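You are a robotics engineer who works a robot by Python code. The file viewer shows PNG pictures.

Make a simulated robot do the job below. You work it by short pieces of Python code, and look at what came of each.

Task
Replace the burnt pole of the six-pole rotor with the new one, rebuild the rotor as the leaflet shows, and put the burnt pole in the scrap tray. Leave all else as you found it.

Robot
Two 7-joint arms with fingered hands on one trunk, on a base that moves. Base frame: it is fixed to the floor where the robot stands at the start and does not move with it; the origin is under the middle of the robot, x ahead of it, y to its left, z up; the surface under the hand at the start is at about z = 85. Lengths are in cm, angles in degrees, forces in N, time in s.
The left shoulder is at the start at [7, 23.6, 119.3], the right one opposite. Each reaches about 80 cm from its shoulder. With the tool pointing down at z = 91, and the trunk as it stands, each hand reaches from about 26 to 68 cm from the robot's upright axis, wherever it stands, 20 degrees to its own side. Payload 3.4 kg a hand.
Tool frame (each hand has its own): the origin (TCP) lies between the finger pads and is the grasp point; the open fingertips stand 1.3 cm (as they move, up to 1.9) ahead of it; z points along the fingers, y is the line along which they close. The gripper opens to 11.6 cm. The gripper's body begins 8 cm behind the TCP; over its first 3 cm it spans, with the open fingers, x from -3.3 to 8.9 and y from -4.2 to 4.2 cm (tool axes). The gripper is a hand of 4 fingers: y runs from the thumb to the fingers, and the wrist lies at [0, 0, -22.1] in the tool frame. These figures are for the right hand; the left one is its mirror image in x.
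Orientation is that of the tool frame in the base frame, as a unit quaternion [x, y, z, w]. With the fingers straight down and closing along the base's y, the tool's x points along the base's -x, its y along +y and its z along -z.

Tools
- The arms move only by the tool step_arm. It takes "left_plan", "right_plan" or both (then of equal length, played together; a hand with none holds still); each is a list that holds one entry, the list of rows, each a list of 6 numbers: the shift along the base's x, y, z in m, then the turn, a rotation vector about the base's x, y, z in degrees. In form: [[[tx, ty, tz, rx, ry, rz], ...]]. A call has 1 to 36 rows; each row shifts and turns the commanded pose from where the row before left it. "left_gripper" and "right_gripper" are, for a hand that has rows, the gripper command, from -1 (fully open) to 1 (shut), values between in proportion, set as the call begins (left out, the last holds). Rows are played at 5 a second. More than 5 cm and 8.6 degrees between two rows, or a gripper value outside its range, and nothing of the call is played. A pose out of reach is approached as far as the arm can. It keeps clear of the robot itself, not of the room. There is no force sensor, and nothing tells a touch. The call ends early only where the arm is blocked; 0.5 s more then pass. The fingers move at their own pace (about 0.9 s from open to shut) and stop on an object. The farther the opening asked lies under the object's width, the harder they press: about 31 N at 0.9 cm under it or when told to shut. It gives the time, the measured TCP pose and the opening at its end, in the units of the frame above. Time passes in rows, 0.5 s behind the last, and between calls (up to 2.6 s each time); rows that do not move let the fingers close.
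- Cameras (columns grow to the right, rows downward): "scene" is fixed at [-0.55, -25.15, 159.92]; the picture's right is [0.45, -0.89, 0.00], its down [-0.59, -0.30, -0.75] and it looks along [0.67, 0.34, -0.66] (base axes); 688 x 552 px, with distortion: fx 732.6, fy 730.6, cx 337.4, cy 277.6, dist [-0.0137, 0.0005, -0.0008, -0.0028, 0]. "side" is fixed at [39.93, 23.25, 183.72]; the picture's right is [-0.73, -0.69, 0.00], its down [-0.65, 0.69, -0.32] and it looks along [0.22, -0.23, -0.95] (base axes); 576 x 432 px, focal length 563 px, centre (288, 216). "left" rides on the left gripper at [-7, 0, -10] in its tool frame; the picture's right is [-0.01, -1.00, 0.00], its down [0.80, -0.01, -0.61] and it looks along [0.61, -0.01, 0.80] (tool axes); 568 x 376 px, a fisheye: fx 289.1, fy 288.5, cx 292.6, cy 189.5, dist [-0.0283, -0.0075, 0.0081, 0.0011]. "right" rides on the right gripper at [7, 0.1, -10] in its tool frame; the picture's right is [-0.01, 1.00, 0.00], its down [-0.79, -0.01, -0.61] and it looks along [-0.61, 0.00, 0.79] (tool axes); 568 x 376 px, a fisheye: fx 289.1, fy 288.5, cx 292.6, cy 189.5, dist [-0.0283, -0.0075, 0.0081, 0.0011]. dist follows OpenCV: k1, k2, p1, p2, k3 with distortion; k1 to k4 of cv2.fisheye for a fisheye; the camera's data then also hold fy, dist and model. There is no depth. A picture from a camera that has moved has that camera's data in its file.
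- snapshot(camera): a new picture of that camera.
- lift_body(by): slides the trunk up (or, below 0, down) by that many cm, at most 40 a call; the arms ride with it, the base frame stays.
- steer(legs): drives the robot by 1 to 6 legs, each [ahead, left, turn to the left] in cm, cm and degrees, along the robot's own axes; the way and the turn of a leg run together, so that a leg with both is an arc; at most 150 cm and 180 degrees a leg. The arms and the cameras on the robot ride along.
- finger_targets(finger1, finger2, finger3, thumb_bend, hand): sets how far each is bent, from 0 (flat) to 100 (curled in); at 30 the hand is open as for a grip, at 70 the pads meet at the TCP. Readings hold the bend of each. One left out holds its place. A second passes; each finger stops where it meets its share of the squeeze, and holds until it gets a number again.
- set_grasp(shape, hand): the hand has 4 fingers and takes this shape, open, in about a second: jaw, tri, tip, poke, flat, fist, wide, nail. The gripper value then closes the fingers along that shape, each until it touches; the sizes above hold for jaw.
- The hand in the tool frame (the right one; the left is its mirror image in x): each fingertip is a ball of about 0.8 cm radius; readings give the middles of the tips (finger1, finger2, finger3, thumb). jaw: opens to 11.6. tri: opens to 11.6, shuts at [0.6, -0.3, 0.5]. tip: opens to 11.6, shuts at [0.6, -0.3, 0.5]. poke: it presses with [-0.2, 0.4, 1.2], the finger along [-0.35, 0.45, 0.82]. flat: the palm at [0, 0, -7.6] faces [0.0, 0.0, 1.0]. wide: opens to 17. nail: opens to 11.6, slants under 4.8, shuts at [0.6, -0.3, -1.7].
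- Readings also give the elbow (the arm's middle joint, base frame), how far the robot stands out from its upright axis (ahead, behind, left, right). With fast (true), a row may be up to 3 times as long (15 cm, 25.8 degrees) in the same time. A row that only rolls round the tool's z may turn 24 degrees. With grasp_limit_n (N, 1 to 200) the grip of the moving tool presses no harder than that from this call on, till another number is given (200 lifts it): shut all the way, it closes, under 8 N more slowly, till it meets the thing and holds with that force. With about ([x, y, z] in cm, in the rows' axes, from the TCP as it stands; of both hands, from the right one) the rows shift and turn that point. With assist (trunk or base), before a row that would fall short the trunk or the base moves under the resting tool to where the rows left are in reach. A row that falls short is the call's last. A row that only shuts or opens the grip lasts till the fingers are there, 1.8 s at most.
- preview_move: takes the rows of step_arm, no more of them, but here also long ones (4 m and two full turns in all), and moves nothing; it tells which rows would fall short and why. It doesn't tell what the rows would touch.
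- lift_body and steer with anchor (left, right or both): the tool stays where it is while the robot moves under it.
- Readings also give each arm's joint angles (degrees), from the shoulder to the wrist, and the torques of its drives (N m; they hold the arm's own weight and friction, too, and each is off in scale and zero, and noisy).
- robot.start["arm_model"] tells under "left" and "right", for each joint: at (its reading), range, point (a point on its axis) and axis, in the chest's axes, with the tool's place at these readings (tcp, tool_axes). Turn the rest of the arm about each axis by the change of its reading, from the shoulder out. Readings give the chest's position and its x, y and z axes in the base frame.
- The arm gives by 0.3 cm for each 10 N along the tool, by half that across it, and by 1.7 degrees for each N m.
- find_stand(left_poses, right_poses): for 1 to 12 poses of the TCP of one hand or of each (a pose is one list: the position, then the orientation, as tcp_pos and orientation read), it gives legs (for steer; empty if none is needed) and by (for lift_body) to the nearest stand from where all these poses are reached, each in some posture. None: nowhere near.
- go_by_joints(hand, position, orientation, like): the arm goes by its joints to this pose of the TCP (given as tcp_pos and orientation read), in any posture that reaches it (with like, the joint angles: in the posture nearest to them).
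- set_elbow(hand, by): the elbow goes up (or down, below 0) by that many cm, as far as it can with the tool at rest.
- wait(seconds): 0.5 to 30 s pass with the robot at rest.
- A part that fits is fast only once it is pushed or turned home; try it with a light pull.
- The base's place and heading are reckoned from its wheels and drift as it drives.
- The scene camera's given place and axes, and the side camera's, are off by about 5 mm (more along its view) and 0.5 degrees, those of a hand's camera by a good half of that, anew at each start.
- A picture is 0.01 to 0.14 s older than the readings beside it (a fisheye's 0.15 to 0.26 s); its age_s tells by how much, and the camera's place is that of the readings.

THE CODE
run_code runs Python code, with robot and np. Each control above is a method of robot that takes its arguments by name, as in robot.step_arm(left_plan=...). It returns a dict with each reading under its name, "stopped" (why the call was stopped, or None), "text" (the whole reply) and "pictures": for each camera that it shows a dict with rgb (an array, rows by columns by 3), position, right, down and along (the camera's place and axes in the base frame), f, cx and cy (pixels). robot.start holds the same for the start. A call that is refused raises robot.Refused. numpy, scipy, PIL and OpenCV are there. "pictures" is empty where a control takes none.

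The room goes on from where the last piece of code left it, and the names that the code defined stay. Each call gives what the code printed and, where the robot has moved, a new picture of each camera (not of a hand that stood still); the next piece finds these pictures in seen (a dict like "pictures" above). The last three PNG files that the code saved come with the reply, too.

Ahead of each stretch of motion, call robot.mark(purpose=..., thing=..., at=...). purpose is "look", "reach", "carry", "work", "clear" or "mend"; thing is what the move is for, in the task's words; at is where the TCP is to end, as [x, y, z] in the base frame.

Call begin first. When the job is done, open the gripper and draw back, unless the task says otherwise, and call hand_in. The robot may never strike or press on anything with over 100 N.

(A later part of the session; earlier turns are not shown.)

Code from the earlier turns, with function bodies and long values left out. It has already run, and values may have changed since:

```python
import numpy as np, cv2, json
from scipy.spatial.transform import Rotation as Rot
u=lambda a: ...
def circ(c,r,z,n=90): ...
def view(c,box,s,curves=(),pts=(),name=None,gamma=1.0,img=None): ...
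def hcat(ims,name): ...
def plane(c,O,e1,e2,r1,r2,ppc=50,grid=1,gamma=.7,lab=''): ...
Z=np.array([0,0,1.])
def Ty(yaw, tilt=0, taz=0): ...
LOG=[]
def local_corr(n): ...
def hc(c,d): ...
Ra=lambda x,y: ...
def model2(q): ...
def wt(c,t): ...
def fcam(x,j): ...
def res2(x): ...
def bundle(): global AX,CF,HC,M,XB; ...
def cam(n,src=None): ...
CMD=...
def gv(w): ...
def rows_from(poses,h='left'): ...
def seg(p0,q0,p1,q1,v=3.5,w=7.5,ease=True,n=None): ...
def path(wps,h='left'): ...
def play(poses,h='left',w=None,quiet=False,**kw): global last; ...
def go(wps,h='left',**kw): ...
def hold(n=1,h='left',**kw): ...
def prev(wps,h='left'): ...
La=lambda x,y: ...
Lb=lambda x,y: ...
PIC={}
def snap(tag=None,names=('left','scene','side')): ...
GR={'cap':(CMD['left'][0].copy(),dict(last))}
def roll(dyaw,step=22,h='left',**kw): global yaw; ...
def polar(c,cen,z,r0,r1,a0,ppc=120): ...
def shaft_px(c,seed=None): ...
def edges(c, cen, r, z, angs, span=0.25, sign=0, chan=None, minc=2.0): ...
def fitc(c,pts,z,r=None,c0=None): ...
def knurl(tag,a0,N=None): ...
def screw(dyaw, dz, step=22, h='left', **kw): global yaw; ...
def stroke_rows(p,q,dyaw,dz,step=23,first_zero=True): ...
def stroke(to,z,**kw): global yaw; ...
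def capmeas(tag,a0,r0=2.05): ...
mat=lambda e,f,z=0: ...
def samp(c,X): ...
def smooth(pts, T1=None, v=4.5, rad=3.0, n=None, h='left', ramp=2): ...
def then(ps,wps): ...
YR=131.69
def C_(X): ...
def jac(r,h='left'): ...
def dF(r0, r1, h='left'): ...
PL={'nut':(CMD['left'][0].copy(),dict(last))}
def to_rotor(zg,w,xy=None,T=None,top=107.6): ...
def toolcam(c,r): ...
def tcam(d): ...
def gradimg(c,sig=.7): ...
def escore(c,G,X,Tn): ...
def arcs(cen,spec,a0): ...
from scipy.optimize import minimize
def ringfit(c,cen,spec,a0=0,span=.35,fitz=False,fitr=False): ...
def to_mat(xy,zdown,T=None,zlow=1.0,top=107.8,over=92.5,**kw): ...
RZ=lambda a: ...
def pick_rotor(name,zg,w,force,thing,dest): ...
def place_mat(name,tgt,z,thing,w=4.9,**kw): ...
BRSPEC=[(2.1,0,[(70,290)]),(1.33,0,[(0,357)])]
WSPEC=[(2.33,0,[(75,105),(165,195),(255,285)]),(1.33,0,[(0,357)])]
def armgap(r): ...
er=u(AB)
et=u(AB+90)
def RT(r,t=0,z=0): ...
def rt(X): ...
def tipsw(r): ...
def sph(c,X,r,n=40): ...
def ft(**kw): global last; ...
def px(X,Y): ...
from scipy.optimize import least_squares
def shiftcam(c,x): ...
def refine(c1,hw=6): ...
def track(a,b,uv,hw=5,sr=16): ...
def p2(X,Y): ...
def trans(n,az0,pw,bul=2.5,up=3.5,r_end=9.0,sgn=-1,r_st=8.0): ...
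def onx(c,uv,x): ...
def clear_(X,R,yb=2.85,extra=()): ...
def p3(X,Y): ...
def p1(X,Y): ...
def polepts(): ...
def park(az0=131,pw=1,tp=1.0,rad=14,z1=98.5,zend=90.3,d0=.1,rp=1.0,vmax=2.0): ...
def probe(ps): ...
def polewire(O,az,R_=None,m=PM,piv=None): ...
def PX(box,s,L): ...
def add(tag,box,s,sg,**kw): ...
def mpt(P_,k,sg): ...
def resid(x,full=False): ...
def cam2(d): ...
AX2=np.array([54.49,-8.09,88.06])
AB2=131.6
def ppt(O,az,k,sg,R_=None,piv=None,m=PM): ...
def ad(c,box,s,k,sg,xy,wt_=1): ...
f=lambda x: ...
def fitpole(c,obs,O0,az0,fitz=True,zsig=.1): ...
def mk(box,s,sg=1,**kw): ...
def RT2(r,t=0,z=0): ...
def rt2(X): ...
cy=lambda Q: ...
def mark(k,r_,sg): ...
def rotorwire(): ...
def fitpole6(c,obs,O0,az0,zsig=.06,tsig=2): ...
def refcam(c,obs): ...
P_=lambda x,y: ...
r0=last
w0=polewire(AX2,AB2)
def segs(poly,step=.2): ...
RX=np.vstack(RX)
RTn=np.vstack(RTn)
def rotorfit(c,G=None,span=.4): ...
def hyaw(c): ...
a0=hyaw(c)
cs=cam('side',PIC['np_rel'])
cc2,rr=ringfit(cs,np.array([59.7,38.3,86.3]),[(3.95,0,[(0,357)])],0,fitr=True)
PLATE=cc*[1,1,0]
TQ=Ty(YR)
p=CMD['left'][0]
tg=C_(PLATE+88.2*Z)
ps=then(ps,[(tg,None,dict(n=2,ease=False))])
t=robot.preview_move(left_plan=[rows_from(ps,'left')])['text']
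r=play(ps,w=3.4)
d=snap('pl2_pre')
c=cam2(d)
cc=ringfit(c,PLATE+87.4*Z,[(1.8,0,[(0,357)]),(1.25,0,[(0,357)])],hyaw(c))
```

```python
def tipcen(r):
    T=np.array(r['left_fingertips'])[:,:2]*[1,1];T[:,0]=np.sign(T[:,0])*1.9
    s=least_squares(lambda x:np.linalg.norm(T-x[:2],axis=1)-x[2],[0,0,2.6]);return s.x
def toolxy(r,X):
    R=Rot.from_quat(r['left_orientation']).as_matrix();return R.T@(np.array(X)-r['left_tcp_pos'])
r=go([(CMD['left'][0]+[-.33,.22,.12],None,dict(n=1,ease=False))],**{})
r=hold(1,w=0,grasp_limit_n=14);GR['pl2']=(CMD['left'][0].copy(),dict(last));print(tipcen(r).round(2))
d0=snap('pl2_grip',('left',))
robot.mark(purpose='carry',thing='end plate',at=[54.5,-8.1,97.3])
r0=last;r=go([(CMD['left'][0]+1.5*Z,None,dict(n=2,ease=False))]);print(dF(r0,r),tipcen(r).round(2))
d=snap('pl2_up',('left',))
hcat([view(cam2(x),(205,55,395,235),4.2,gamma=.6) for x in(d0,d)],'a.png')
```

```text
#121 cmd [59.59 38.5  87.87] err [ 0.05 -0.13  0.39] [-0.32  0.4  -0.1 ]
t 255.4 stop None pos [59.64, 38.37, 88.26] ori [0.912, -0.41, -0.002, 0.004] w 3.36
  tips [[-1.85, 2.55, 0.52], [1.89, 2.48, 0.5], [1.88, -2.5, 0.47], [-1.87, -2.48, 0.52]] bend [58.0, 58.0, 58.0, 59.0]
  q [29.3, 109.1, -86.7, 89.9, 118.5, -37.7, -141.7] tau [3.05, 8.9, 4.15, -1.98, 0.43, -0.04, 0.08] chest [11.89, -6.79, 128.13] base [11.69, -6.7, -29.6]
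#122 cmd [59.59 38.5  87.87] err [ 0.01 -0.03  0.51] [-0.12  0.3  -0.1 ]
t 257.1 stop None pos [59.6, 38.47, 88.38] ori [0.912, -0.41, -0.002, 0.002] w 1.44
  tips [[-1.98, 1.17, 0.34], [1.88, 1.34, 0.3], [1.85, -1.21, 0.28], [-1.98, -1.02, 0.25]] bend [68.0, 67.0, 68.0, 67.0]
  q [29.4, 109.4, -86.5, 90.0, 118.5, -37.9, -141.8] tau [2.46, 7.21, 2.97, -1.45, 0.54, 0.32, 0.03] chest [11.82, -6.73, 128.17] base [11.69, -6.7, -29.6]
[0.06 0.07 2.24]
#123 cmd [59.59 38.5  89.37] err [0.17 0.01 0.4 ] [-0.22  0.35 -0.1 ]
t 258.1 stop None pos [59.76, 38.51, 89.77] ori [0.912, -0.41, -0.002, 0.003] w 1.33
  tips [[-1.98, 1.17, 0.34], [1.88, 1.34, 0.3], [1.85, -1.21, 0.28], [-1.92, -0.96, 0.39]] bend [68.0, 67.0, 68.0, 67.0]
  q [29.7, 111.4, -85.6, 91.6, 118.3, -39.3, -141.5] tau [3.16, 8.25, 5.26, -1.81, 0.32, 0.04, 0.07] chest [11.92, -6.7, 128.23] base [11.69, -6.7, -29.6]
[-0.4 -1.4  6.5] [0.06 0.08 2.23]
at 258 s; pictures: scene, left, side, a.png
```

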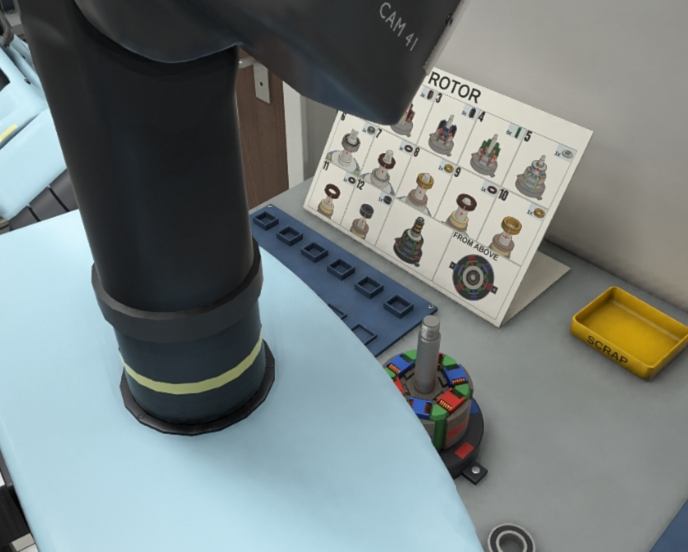

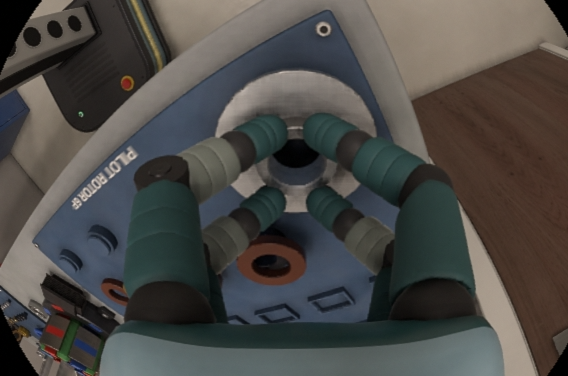

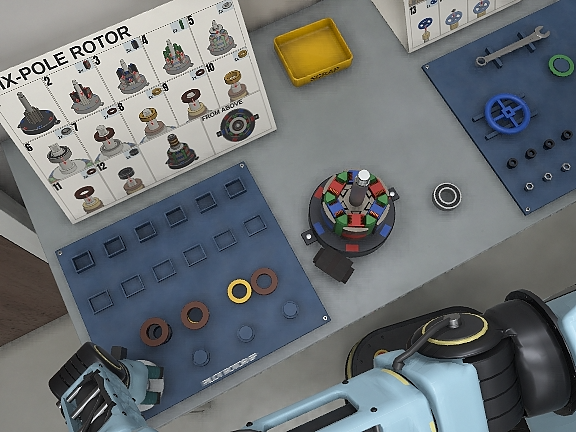

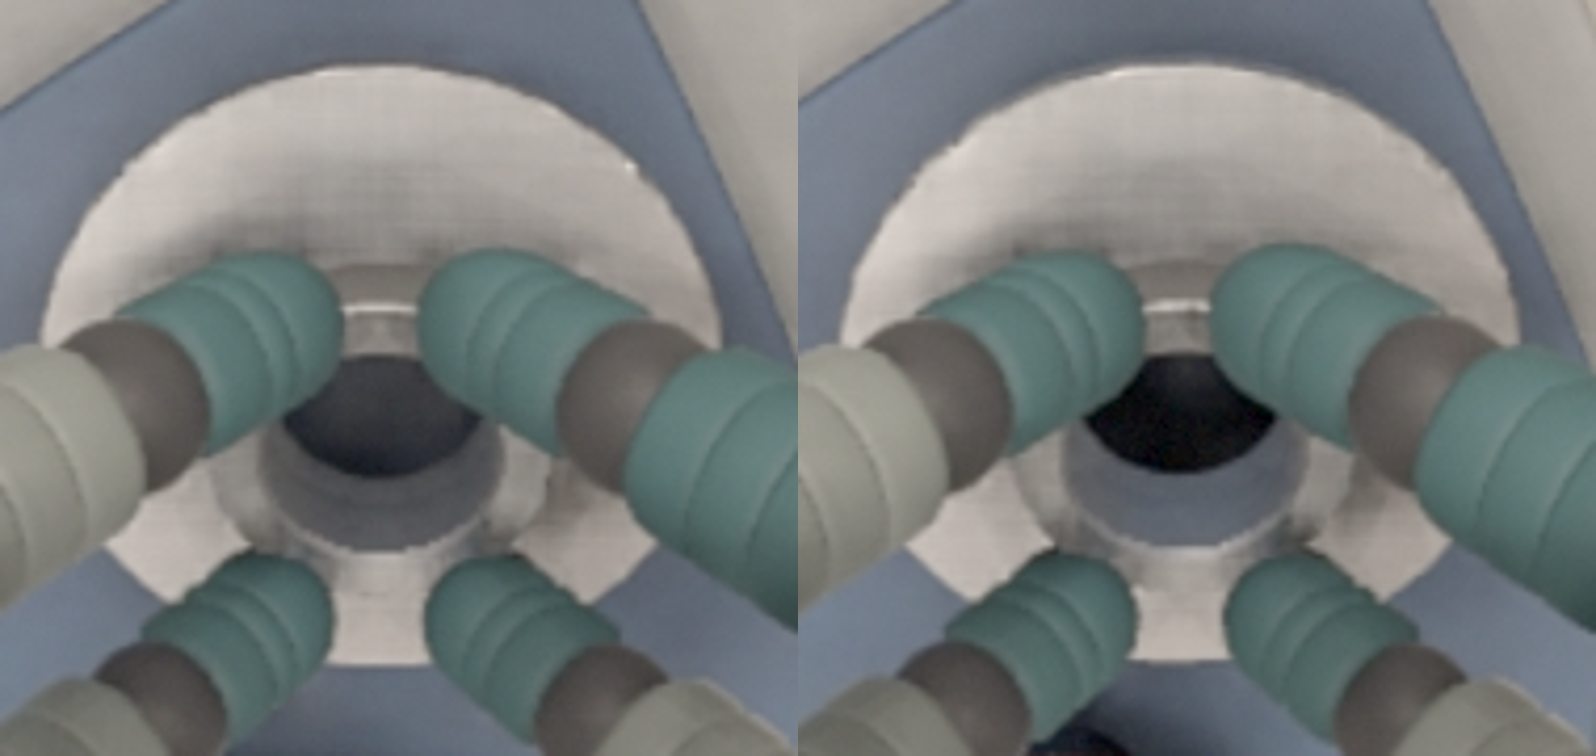

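```python
robot.mark(purpose='mend',thing='end plate',at=[59.6,38.5,88.0])
p=GR['pl2'][0].copy();q=CMD['left'][1]
r=play([(p+.7*Z,q),(p+.08*Z,q)])
r0=last;r=play([(p-.38*Z,q)],w=2.7);print(dF(r0,r))
r0=last;r=hold(1,w=0,grasp_limit_n=12);GR['pl2']=(CMD['left'][0].copy(),dict(last));print(dF(r0,r),tipcen(r).round(2))
d0=snap('pl2_grip',('left',))
hcat([view(cam2(x),(205,55,395,235),4.2,gamma=.6) for x in(PIC['pl_down'],d0)],'a.png')
```

```text
#124 cmd [59.59 38.5  87.95] err [ 0.04 -0.06  0.45] [-0.15 -0.06 -0.1 ]
t 259.0 stop None pos [59.63, 38.44, 88.4] ori [0.912, -0.41, 0.001, 0.001] w 1.32
  tips [[-1.98, 1.17, 0.34], [1.88, 1.34, 0.3], [1.85, -1.21, 0.28], [-1.99, -0.79, 0.26]] bend [68.0, 67.0, 68.0, 67.0]
  q [29.6, 109.6, -86.7, 90.2, 118.4, -37.6, -141.8] tau [1.56, 6.37, 2.1, -1.07, 0.33, -0.55, 0.11] chest [11.78, -6.84, 128.18] base [11.69, -6.7, -29.6]
#125 cmd [59.59 38.5  87.49] err [0.17 0.04 0.32] [-0.37  0.29 -0.1 ]
t 259.8 stop None pos [59.76, 38.54, 87.81] ori [0.912, -0.41, -0.001, 0.004] w 2.92
  tips [[-1.95, 2.2, 0.46], [1.97, 2.18, 0.46], [1.9, -2.11, 0.39], [-1.9, -2.32, 0.48]] bend [60.0, 61.0, 61.0, 59.0]
  q [29.4, 108.6, -87.0, 89.6, 118.3, -37.3, -141.5] tau [1.5, 8.41, 3.47, -1.11, 0.14, 0.23, 0.14] chest [12.02, -6.76, 128.08] base [11.69, -6.7, -29.6]
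[2.8 1.4 2.3]
#126 cmd [59.59 38.5  87.49] err [ 0.09 -0.05  0.38] [-0.37  0.29 -0.1 ]
t 261.2 stop None pos [59.68, 38.45, 87.87] ori [0.912, -0.41, -0.001, 0.004] w 1.8
  tips [[-1.91, 1.44, 0.39], [1.94, 1.46, 0.44], [1.92, -1.44, 0.45], [-1.88, -1.6, 0.34]] bend [65.0, 65.0, 65.0, 64.0]
  q [29.4, 108.5, -87.0, 89.6, 118.2, -37.3, -141.5] tau [2.35, 8.65, 4.38, -1.77, 0.32, 0.02, 0.1] chest [11.98, -6.79, 128.1] base [11.69, -6.7, -29.6]
[-0.4 -1.3  3.5] [-0.03 -0.04  2.41]
at 261 s; pictures: scene, left, side, a.png
```

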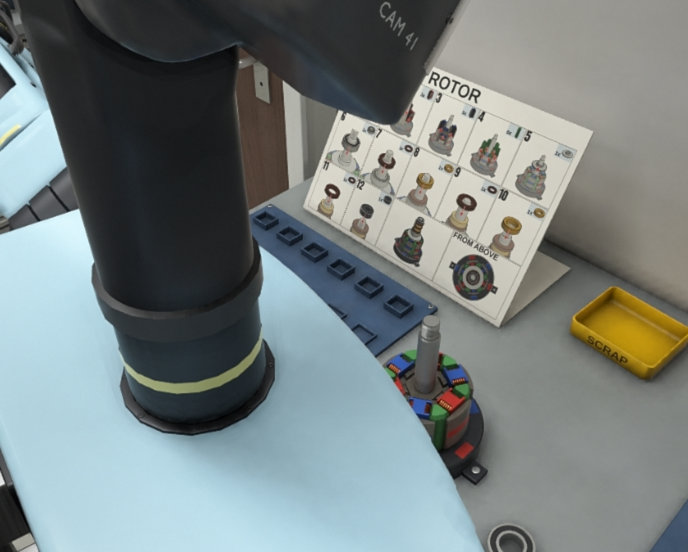

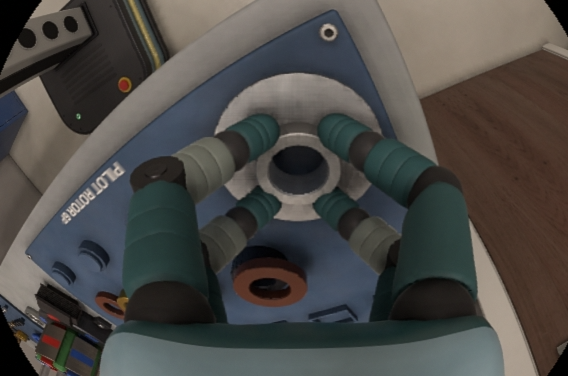

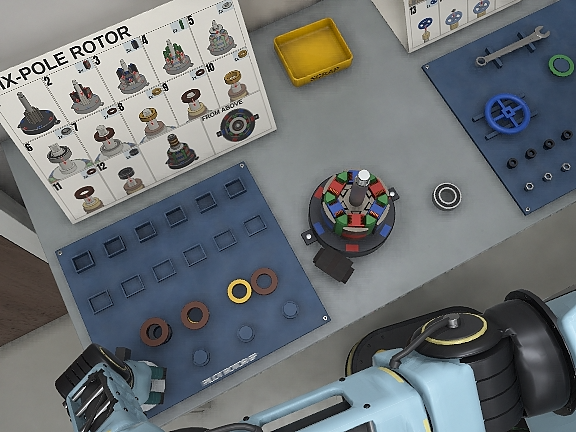

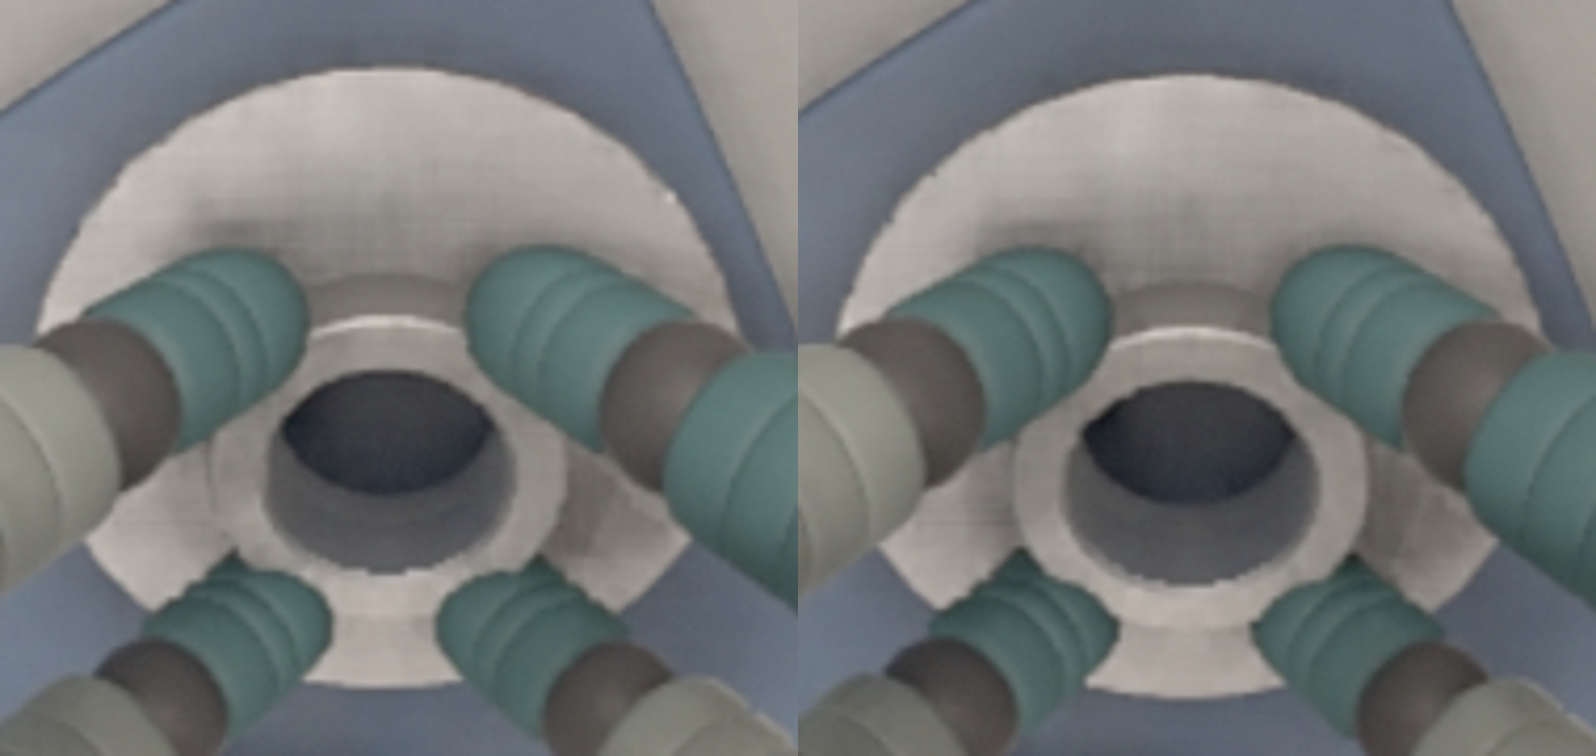

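```python
SH=AX2*[1,1,0]
def to_shaft(zh,T=None,via=None,v=4.2,lift=3.0,**kw):
    p=CMD['left'][0];a=C_(SH+zh*Z);dd=(p-a)*[1,1,0];L=np.linalg.norm(dd);dd/=L
    pts=[p+lift*Z]+([] if via is None else via)+[a+dd*8+.9*Z,a+dd*1.5+.4*Z,a]
    ps=smooth(pts,T,v=v,rad=[2.0]+[5]*(len(pts)-3)+[1.2],ramp=3)
    t=robot.preview_move(left_plan=[rows_from(ps+[(a-(zh-96.9)*Z,ps[-1][1])],'left')])['text'];assert t.startswith('every'),t
    return play(ps,**kw)
def inhand(tag,spec,dz,fitz=False):
    # ring centre against the shaft's axis, both in this picture
    c=cam2(PIC[tag]);G=gradimg(c);ax=rotorfit(c,G);a0=hyaw(c);tcp=np.array(last['left_tcp_pos'])
    cc=ringfit(c,tcp+dz*Z,spec,a0,span=.25,fitz=fitz)
    R=Rot.from_quat(last['left_orientation']).as_matrix();tc=tipcen(last);ct=tcp+R@[tc[0],tc[1],.5]
    print('axis',ax.round(2),'ring(cam)',cc.round(2),'ring(tips)',ct.round(2),'top dz %.2f'%(cc[2]-tcp[2]))
    e=(ax-(.6*cc+.4*ct))*[1,1,0];print('shift needed',e.round(2))
    view(c,(195,40,405,260),4.6,gamma=.55,name='a.png',curves=[circ(cc,s[0],cc[2]+s[1]) for s in spec]+[circ(ax,.86,104.87),circ(ax,1.18,103.0)])
    return e
robot.mark(purpose='carry',thing='end plate',at=[54.5,-8.1,97.2])
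r=to_shaft(107.35)
snap('pl2_over')
e=inhand('pl2_over',[(1.85,0,[(-20,20),(75,105),(255,285)]),(1.29,0,[(0,357)]),(4.0,-1.15,[(-45,45),(165,195)])],-.4,fitz=True)
view(cam('scene',PIC['pl2_over']),(375,260,495,380),7,gamma=.7,name='b.png')
```

```text
#127 cmd [ 54.44  -8.04 106.9 ] err [ 0.04 -0.01  0.4 ] [-0.16  0.2  -0.21]
t 266.0 stop None pos [54.48, -8.05, 107.3] ori [0.912, -0.411, -0.001, 0.002] w 1.78
  tips [[-1.88, 1.4, 0.4], [1.86, 1.46, 0.41], [1.92, -1.44, 0.45], [-1.84, -1.56, 0.44]] bend [66.0, 66.0, 66.0, 64.0]
  q [53.9, 54.2, -48.2, 127.5, 80.1, -110.5, -45.0] tau [12.42, 1.15, 7.22, 2.21, 0.36, 0.02, 0.06] chest [11.99, -7.04, 128.1] base [11.69, -6.7, -29.6]
axis [54.43 -8.09  0.  ] ring(cam) [ 54.47  -8.01 107.26] ring(tips) [ 54.5   -8.02 106.8 ] top dz -0.04
shift needed [-0.05 -0.08 -0.  ]
at 266 s; pictures: scene, left, side, a.png, b.png
```

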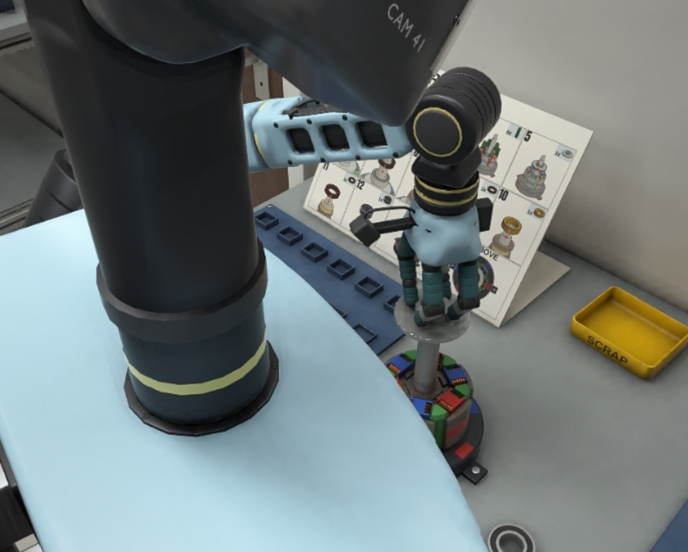

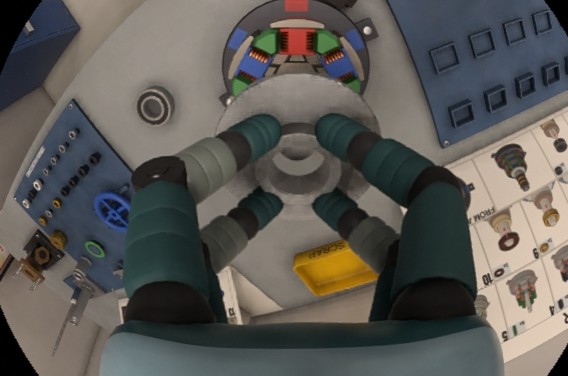

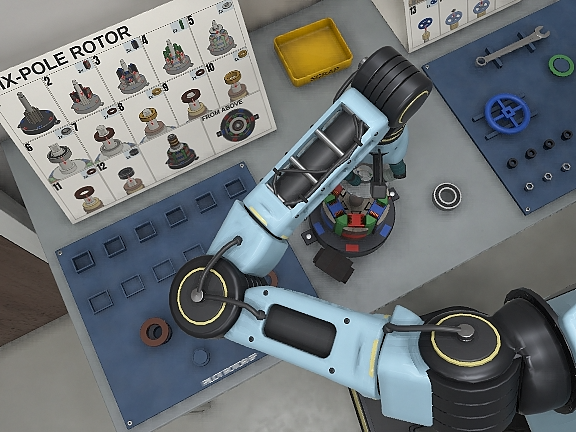

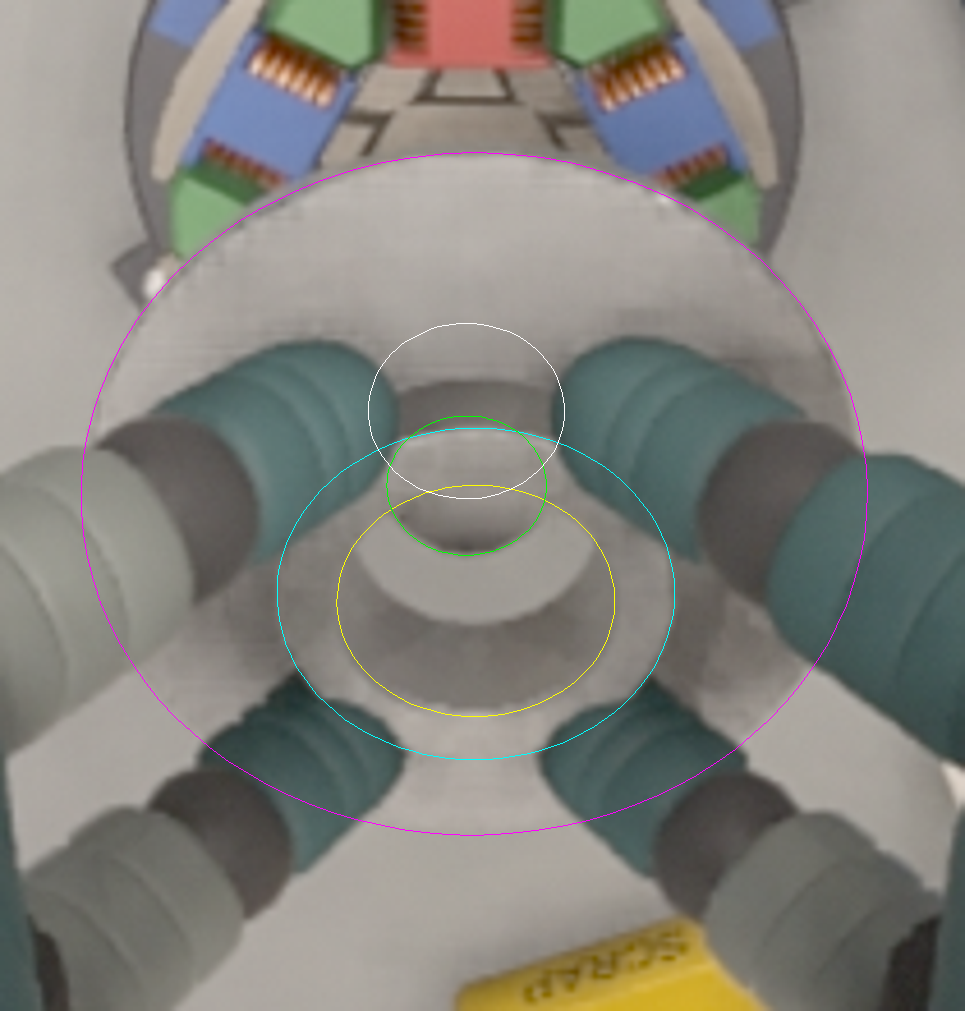

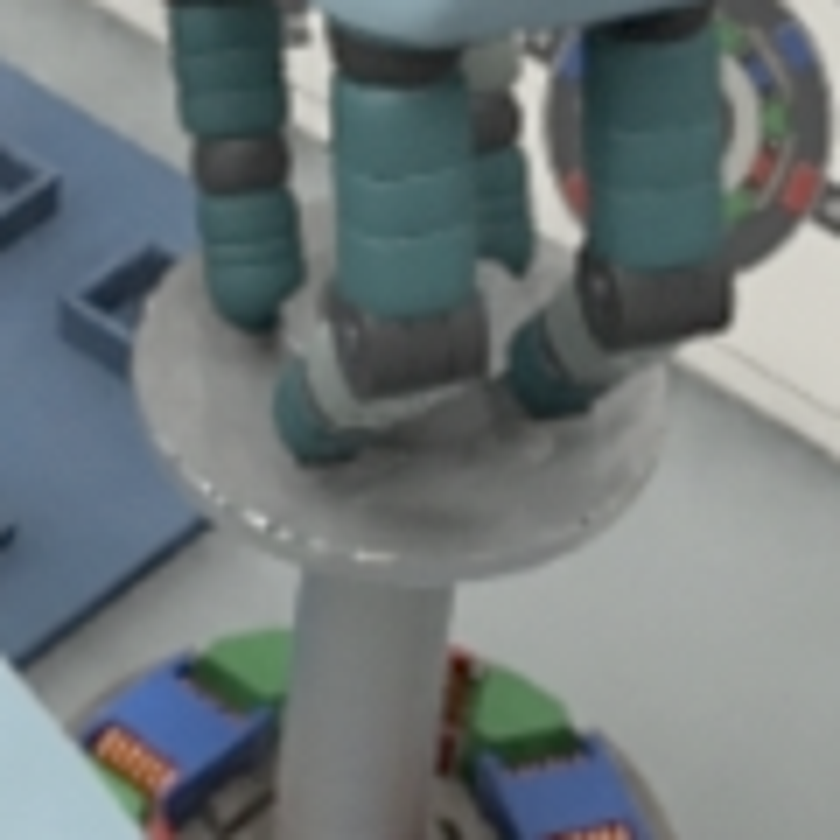

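```python
def down_to(z,e,v=1.0,**kw):
    # z: measured TCP height wanted
    p=CMD['left'][0];dz=z-last['left_tcp_pos'][2];q=CMD['left'][1];p1=p+e
    n=max(2,int(np.ceil(abs(dz)/v))+1);w=np.ones(n);w[0]=.3;w[-1]=.5;s=np.cumsum(w)/w.sum()
    r0=last;r=play([(p1+dz*t*Z,q) for t in s],**kw);print('dF',dF(r0,r));return r
r=down_to(103.7,e,v=.9)
snap('pl2_mid')
e=inhand('pl2_mid',[(1.85,0,[(-20,20),(75,105),(255,285)]),(4.0,-1.15,[(-45,45),(165,195)])],-.04)
```

```text
#128 cmd [ 54.39  -8.12 103.3 ] err [ 0.07 -0.12  0.32] [-0.16  0.2  -0.21]
t 267.7 stop None pos [54.46, -8.24, 103.62] ori [0.912, -0.411, -0.001, 0.002] w 1.78
  tips [[-1.88, 1.4, 0.4], [1.86, 1.46, 0.41], [1.92, -1.44, 0.45], [-1.84, -1.56, 0.44]] bend [66.0, 66.0, 66.0, 64.0]
  q [56.1, 57.8, -58.3, 127.3, 77.4, -101.8, -45.6] tau [11.64, 2.29, 7.78, 2.36, 0.4, -0.03, 0.12] chest [11.96, -7.0, 128.2] base [11.69, -6.7, -29.6]
dF [0.3 0.7 0. ]
axis [54.53 -8.18  0.  ] ring(cam) [ 54.55  -8.13 103.58] ring(tips) [ 54.48  -8.21 103.12] top dz -0.04
shift needed [ 0.01 -0.01 -0.  ]
at 268 s; pictures: scene, left, side, a.png
```

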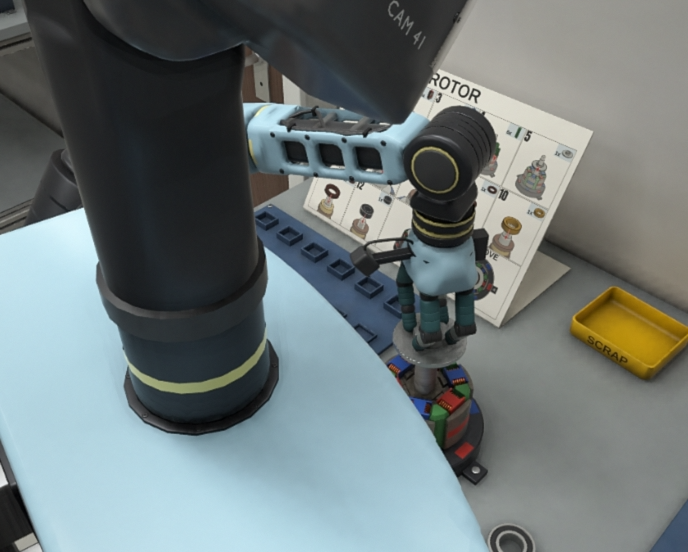

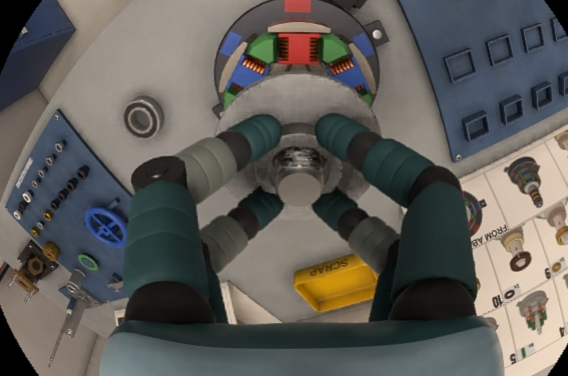

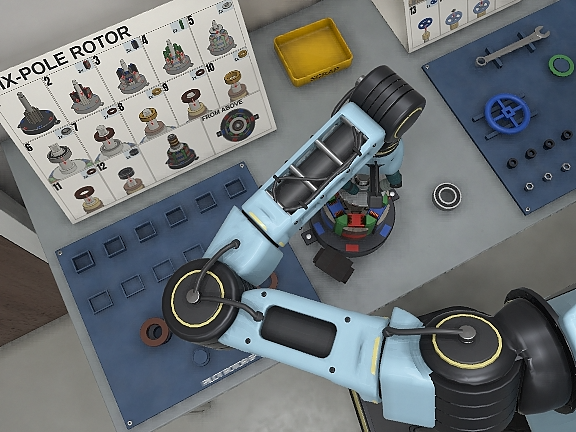

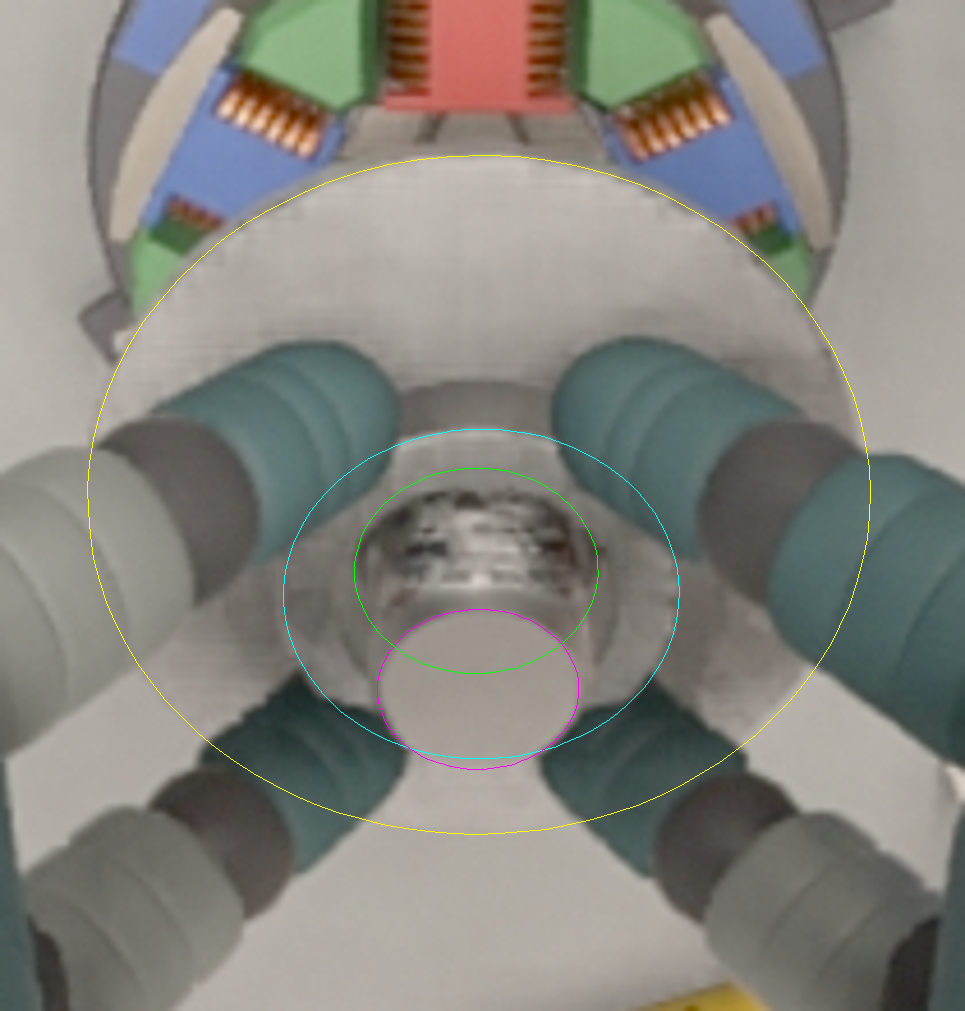

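```python
r=down_to(97.12,np.zeros(3),v=1.8)
snap('pl2_down',('left',))
robot.mark(purpose='clear',thing='end plate',at=[54.5,-8.1,106.8])
r0=last;r=hold(1,w=4.9);print(dF(r0,r))
d=snap('pl2_rel')
hcat([view(cam2(PIC[x]),(195,30,405,250),3.8,gamma=.55) for x in('pl_pre','pl2_rel')],'a.png')
hcat([view(cam('scene',PIC[x]),(375,320,485,450),7,gamma=.7) for x in('pl_pre','pl2_rel')],'b.png')
for t in('pl_pre','pl2_rel'):
    c=cam2(PIC[t]);ax=rotorfit(c);a0=hyaw(c);cc=ringfit(c,ax+95.4*Z,[(3.92,0,[(-45,45),(80,100),(260,280)])],a0,fitz=True);print(t,(cc-ax).round(2))
# bearing
cs=cam('side',d);cc,rr=ringfit(cs,np.array([44.1,-23.1,86.6]),[(2.45,0,[(0,357)]),(1.3,0,[(0,357)])],0,fitr=True,span=.6);print('bearing side',cc.round(2),rr)
for t in('be_rel','pl2_over','pl2_mid'):
    c=cam2(PIC[t]);cc,rr=ringfit(c,np.array([44.1,-23.1,86.6]),[(2.45,0,[(100,260)]),(1.27,0,[(0,357)])],hyaw(c) if t=='be_rel' else 90,fitr=True,span=.6);print(t,cc.round(2),rr,round(hyaw(c)))
print(PL['be'][0],PL['be'][1]['left_tcp_pos'],[(t,LOG[i][3]['left_tcp_pos']) for t,i in()])
```

```text
#129 cmd [54.39 -8.12 96.8 ] err [ 0.07 -0.04  0.4 ] [-0.16  0.2  -0.21]
t 269.3 stop None pos [54.46, -8.16, 97.2] ori [0.912, -0.411, -0.001, 0.002] w 1.78
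  tips [[-1.88, 1.4, 0.4], [1.86, 1.46, 0.41], [1.92, -1.44, 0.45], [-1.84, -1.56, 0.44]] bend [66.0, 66.0, 66.0, 64.0]
  q [49.4, 57.6, -63.3, 124.6, 68.2, -94.0, -47.7] tau [11.37, 1.88, 7.43, 3.87, 0.35, 0.29, 0.04] chest [11.96, -6.98, 128.2] base [11.69, -6.7, -29.6]
dF [-0.7 -1.4 -0.6]
#130 cmd [54.39 -8.12 96.8 ] err [ 0.05 -0.05  0.43] [-0.16  0.2  -0.21]
t 270.5 stop None pos [54.44, -8.17, 97.23] ori [0.912, -0.411, -0.001, 0.002] w 4.95
  tips [[-1.91, 3.24, 0.42], [1.91, 3.27, 0.34], [1.89, -3.32, 0.45], [-1.86, -3.31, 0.46]] bend [53.0, 53.0, 53.0, 53.0]
  q [49.4, 57.6, -63.3, 124.6, 68.3, -94.1, -47.7] tau [11.19, 1.98, 6.87, 3.05, 0.36, 0.01, 0.17] chest [11.95, -7.0, 128.2] base [11.69, -6.7, -29.6]
[ 0.1  1.1 -1.2]
pl_pre [1.000e-02 4.000e-02 9.543e+01]
pl2_rel [-3.000e-02  7.000e-02  9.542e+01]
bearing side [ 43.99 -22.79  86.6 ] [np.float64(2.419), np.float64(1.529)]
be_rel [ 44.06 -23.17  86.6 ] [np.float64(2.548), np.float64(1.274)] 132
pl2_over [ 44.09 -22.97  86.6 ] [np.float64(2.233), np.float64(1.259)] 131
pl2_mid [ 44.18 -23.02  86.6 ] [np.float64(2.237), np.float64(1.264)] 131
[ 44.17 -23.15  86.24] [44.16, -23.09, 86.62] []
at 271 s; pictures: scene, left, side, a.png, b.png
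```

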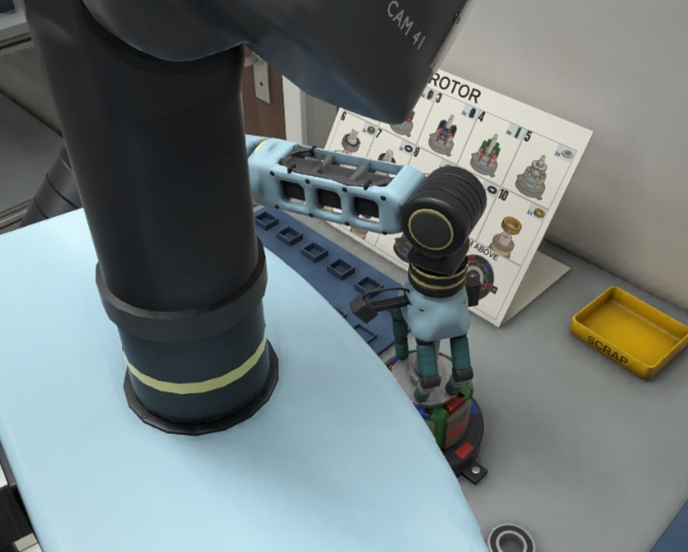

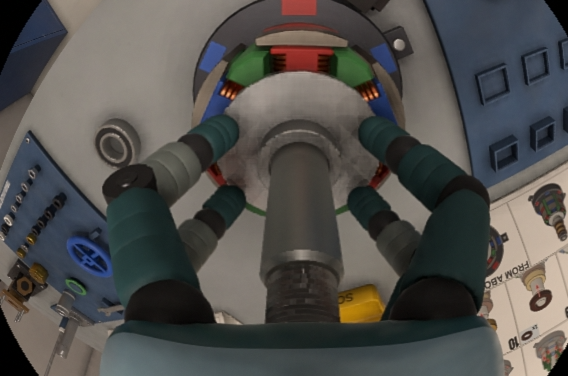

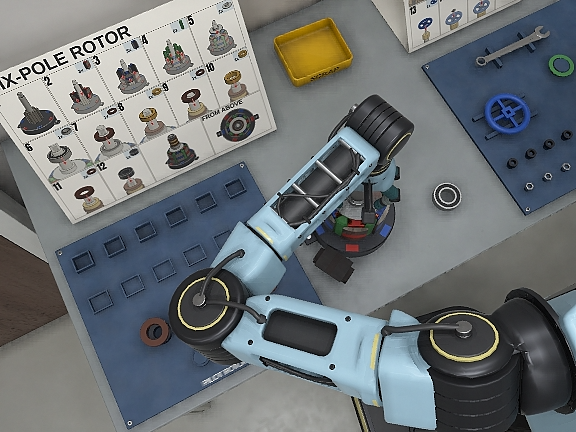

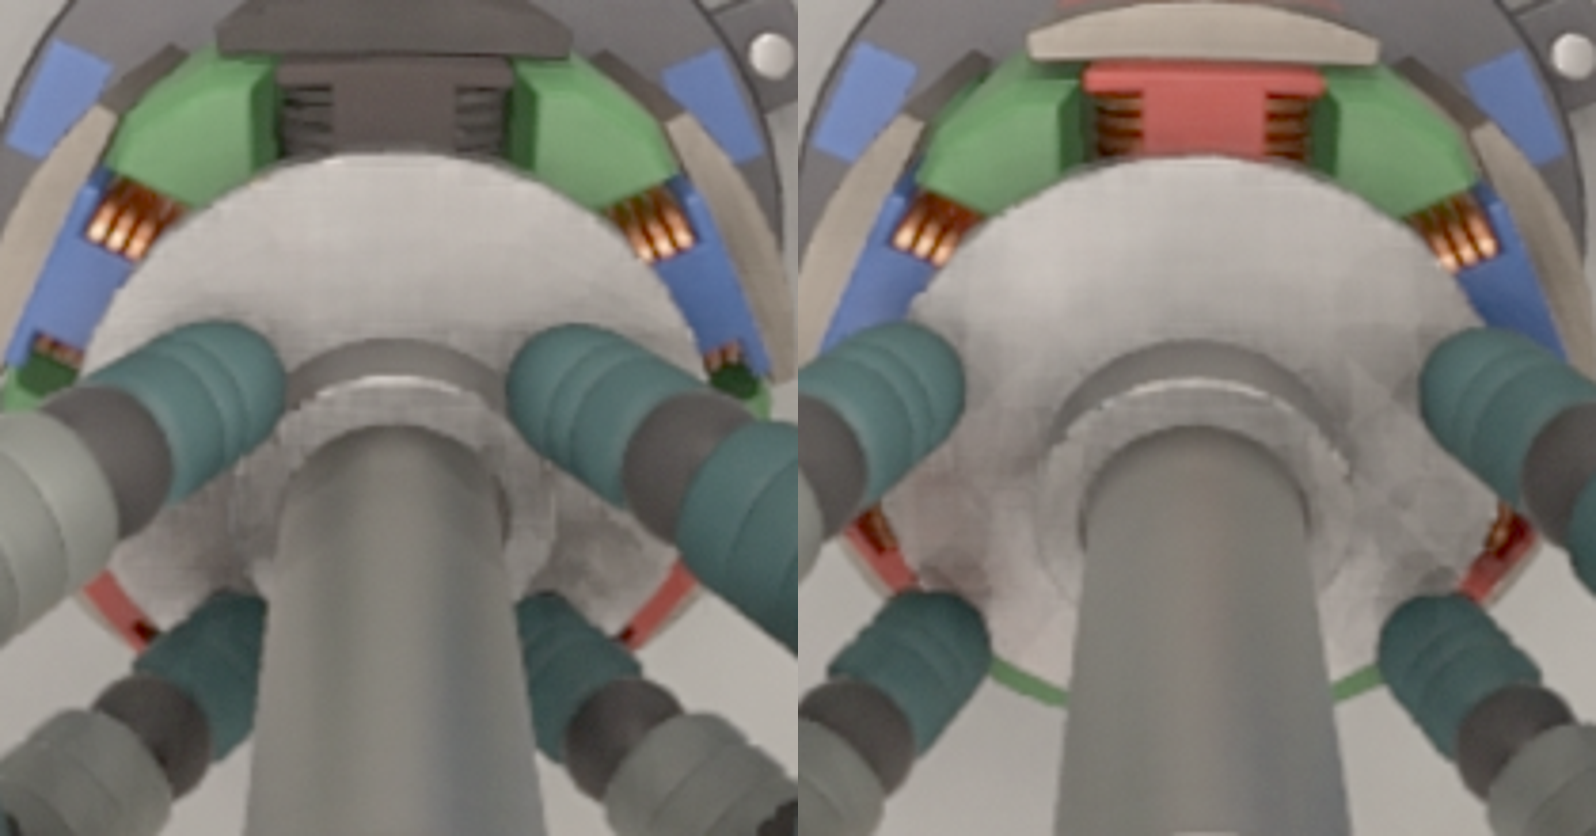

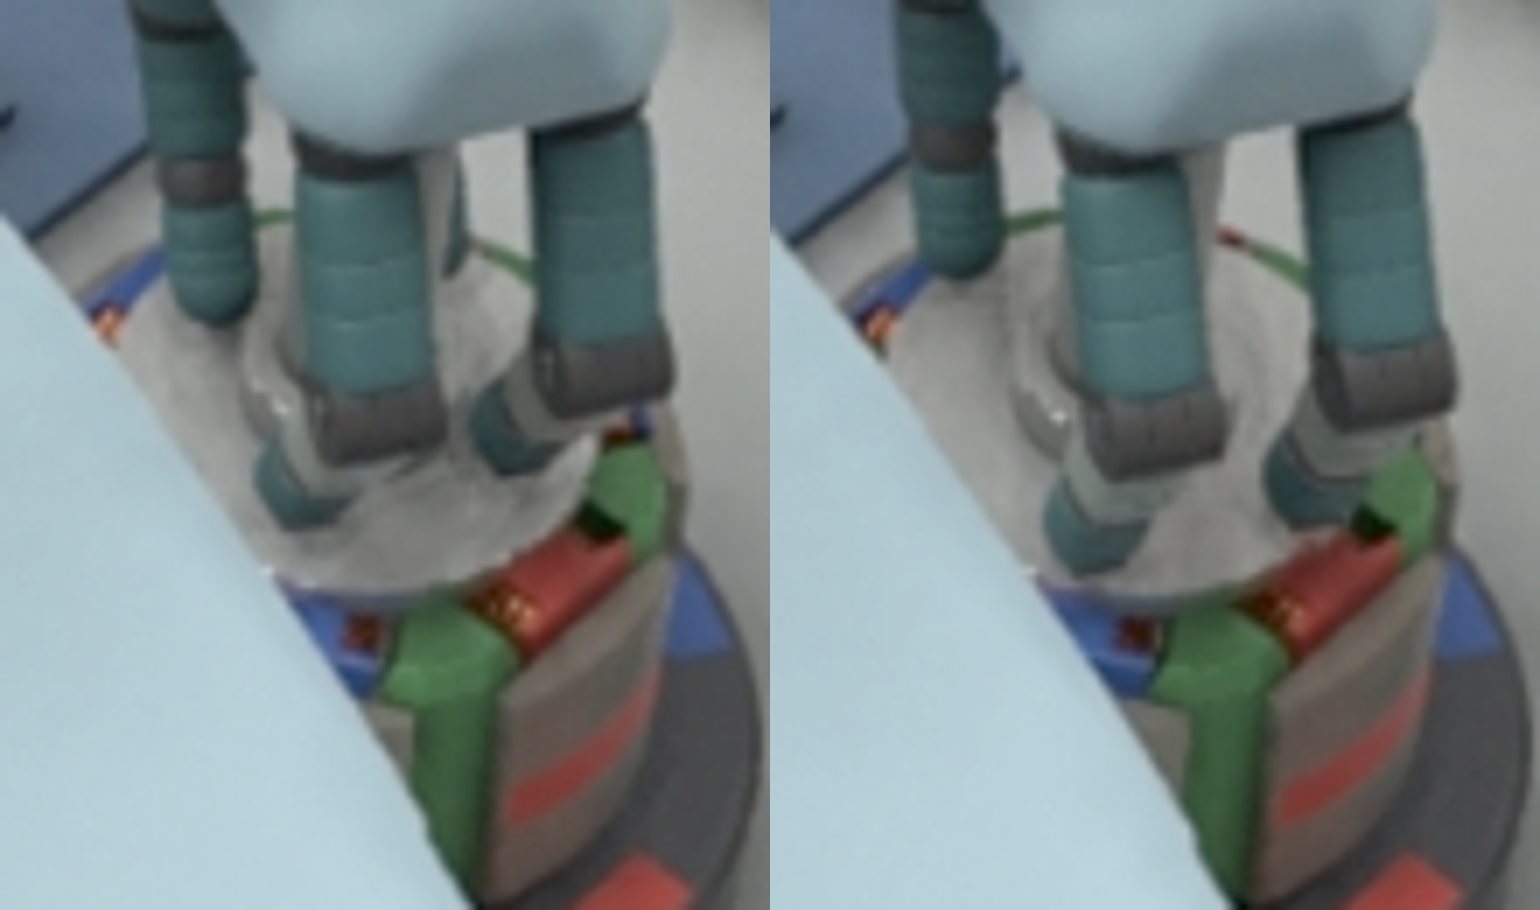

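```python
print(last['left_elbow'])
OFF=np.array([0.06,-0.06,0.40])
BE=np.array([44.1,-23.05,0])
def from_shaft(tg,T=None,over=4.5,via=None,v=4.3,top=107.0):
    p=CMD['left'][0];s=C_(tg);dd=(s-p)*[1,1,0];dd/=np.linalg.norm(dd)
    pts=[np.r_[p[:2],top+.8-OFF[2]],np.r_[p[:2]+dd[:2]*7.5,top-.6]]+([] if via is None else via)+[s+over*Z,s]
    return smooth(pts,T,v=v,rad=[1.6,3.5]+[4]*(len(pts)-3),ramp=2)
def mincl(ps,yb,extra=()):
    cl=[clear_(X,Q.as_matrix(),yb,extra) for X,Q in ps];return {k:[float(c_[k]) for c_ in cl] for k in ('shaft','body')+tuple(x[0] for x in extra)}
ps=from_shaft(BE+91.5*Z,over=3.5)
print(mincl(ps,3.25))
t=robot.preview_move(left_plan=[rows_from(ps+[(ps[-1][0]-4.8*Z,ps[-1][1])],'left')])['text'];assert t.startswith('every'),t
robot.mark(purpose='reach',thing='bearing',at=[44.1,-23.05,86.7])
r=play(ps,w=4.9);print(armgap(r))
d=snap('be2_hover');c=cam2(d)
cc,rr=ringfit(c,BE+86.65*Z,[(2.5,0,[(100,260)]),(1.27,0,[(0,357)])],hyaw(c),fitr=True,span=.5);print(cc.round(2),rr,r['left_tcp_pos'])
view(c,(205,30,395,220),4.6,gamma=.55,name='a.png',curves=[circ(cc,x,cc[2]) for x in rr])
```

```text
[52.15, 22.76, 118.54]
{'shaft': [1.7, 1.7, 1.7, 0.9, 1.4, 2.6, 3.6, 6.2, 8.5, 9.3, 9.4], 'body': [1.4, 4.1, 8.2, 10.4, 9.7, 7.5, 5.5, 5.5, 5.6, 5.2, 5.0]}
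#131 cmd [ 44.04 -22.99  91.1 ] err [ 0.01 -0.39  0.42] [-0.06  0.15 -0.21]
t 273.3 stop None pos [44.05, -23.38, 91.52] ori [0.912, -0.411, -0.001, 0.001] w 4.94
  tips [[-1.91, 3.24, 0.42], [1.91, 3.27, 0.34], [1.89, -3.32, 0.45], [-1.86, -3.31, 0.46]] bend [53.0, 53.0, 53.0, 53.0]
  q [60.0, 22.9, -86.7, 106.6, 61.2, -89.4, -25.9] tau [13.25, -0.67, 7.38, 3.91, 0.27, 0.16, 0.13] chest [11.9, -7.0, 128.14] base [11.69, -6.7, -29.6]
(np.float64(11.3), array([ 53.34,   5.93, 115.38]), array([ 44.1, -23.4, 113.6]))
[ 44.05 -23.14  86.65] [np.float64(2.497), np.float64(1.3)] [44.05, -23.38, 91.52]
at 273 s; pictures: scene, left, side, a.png
```

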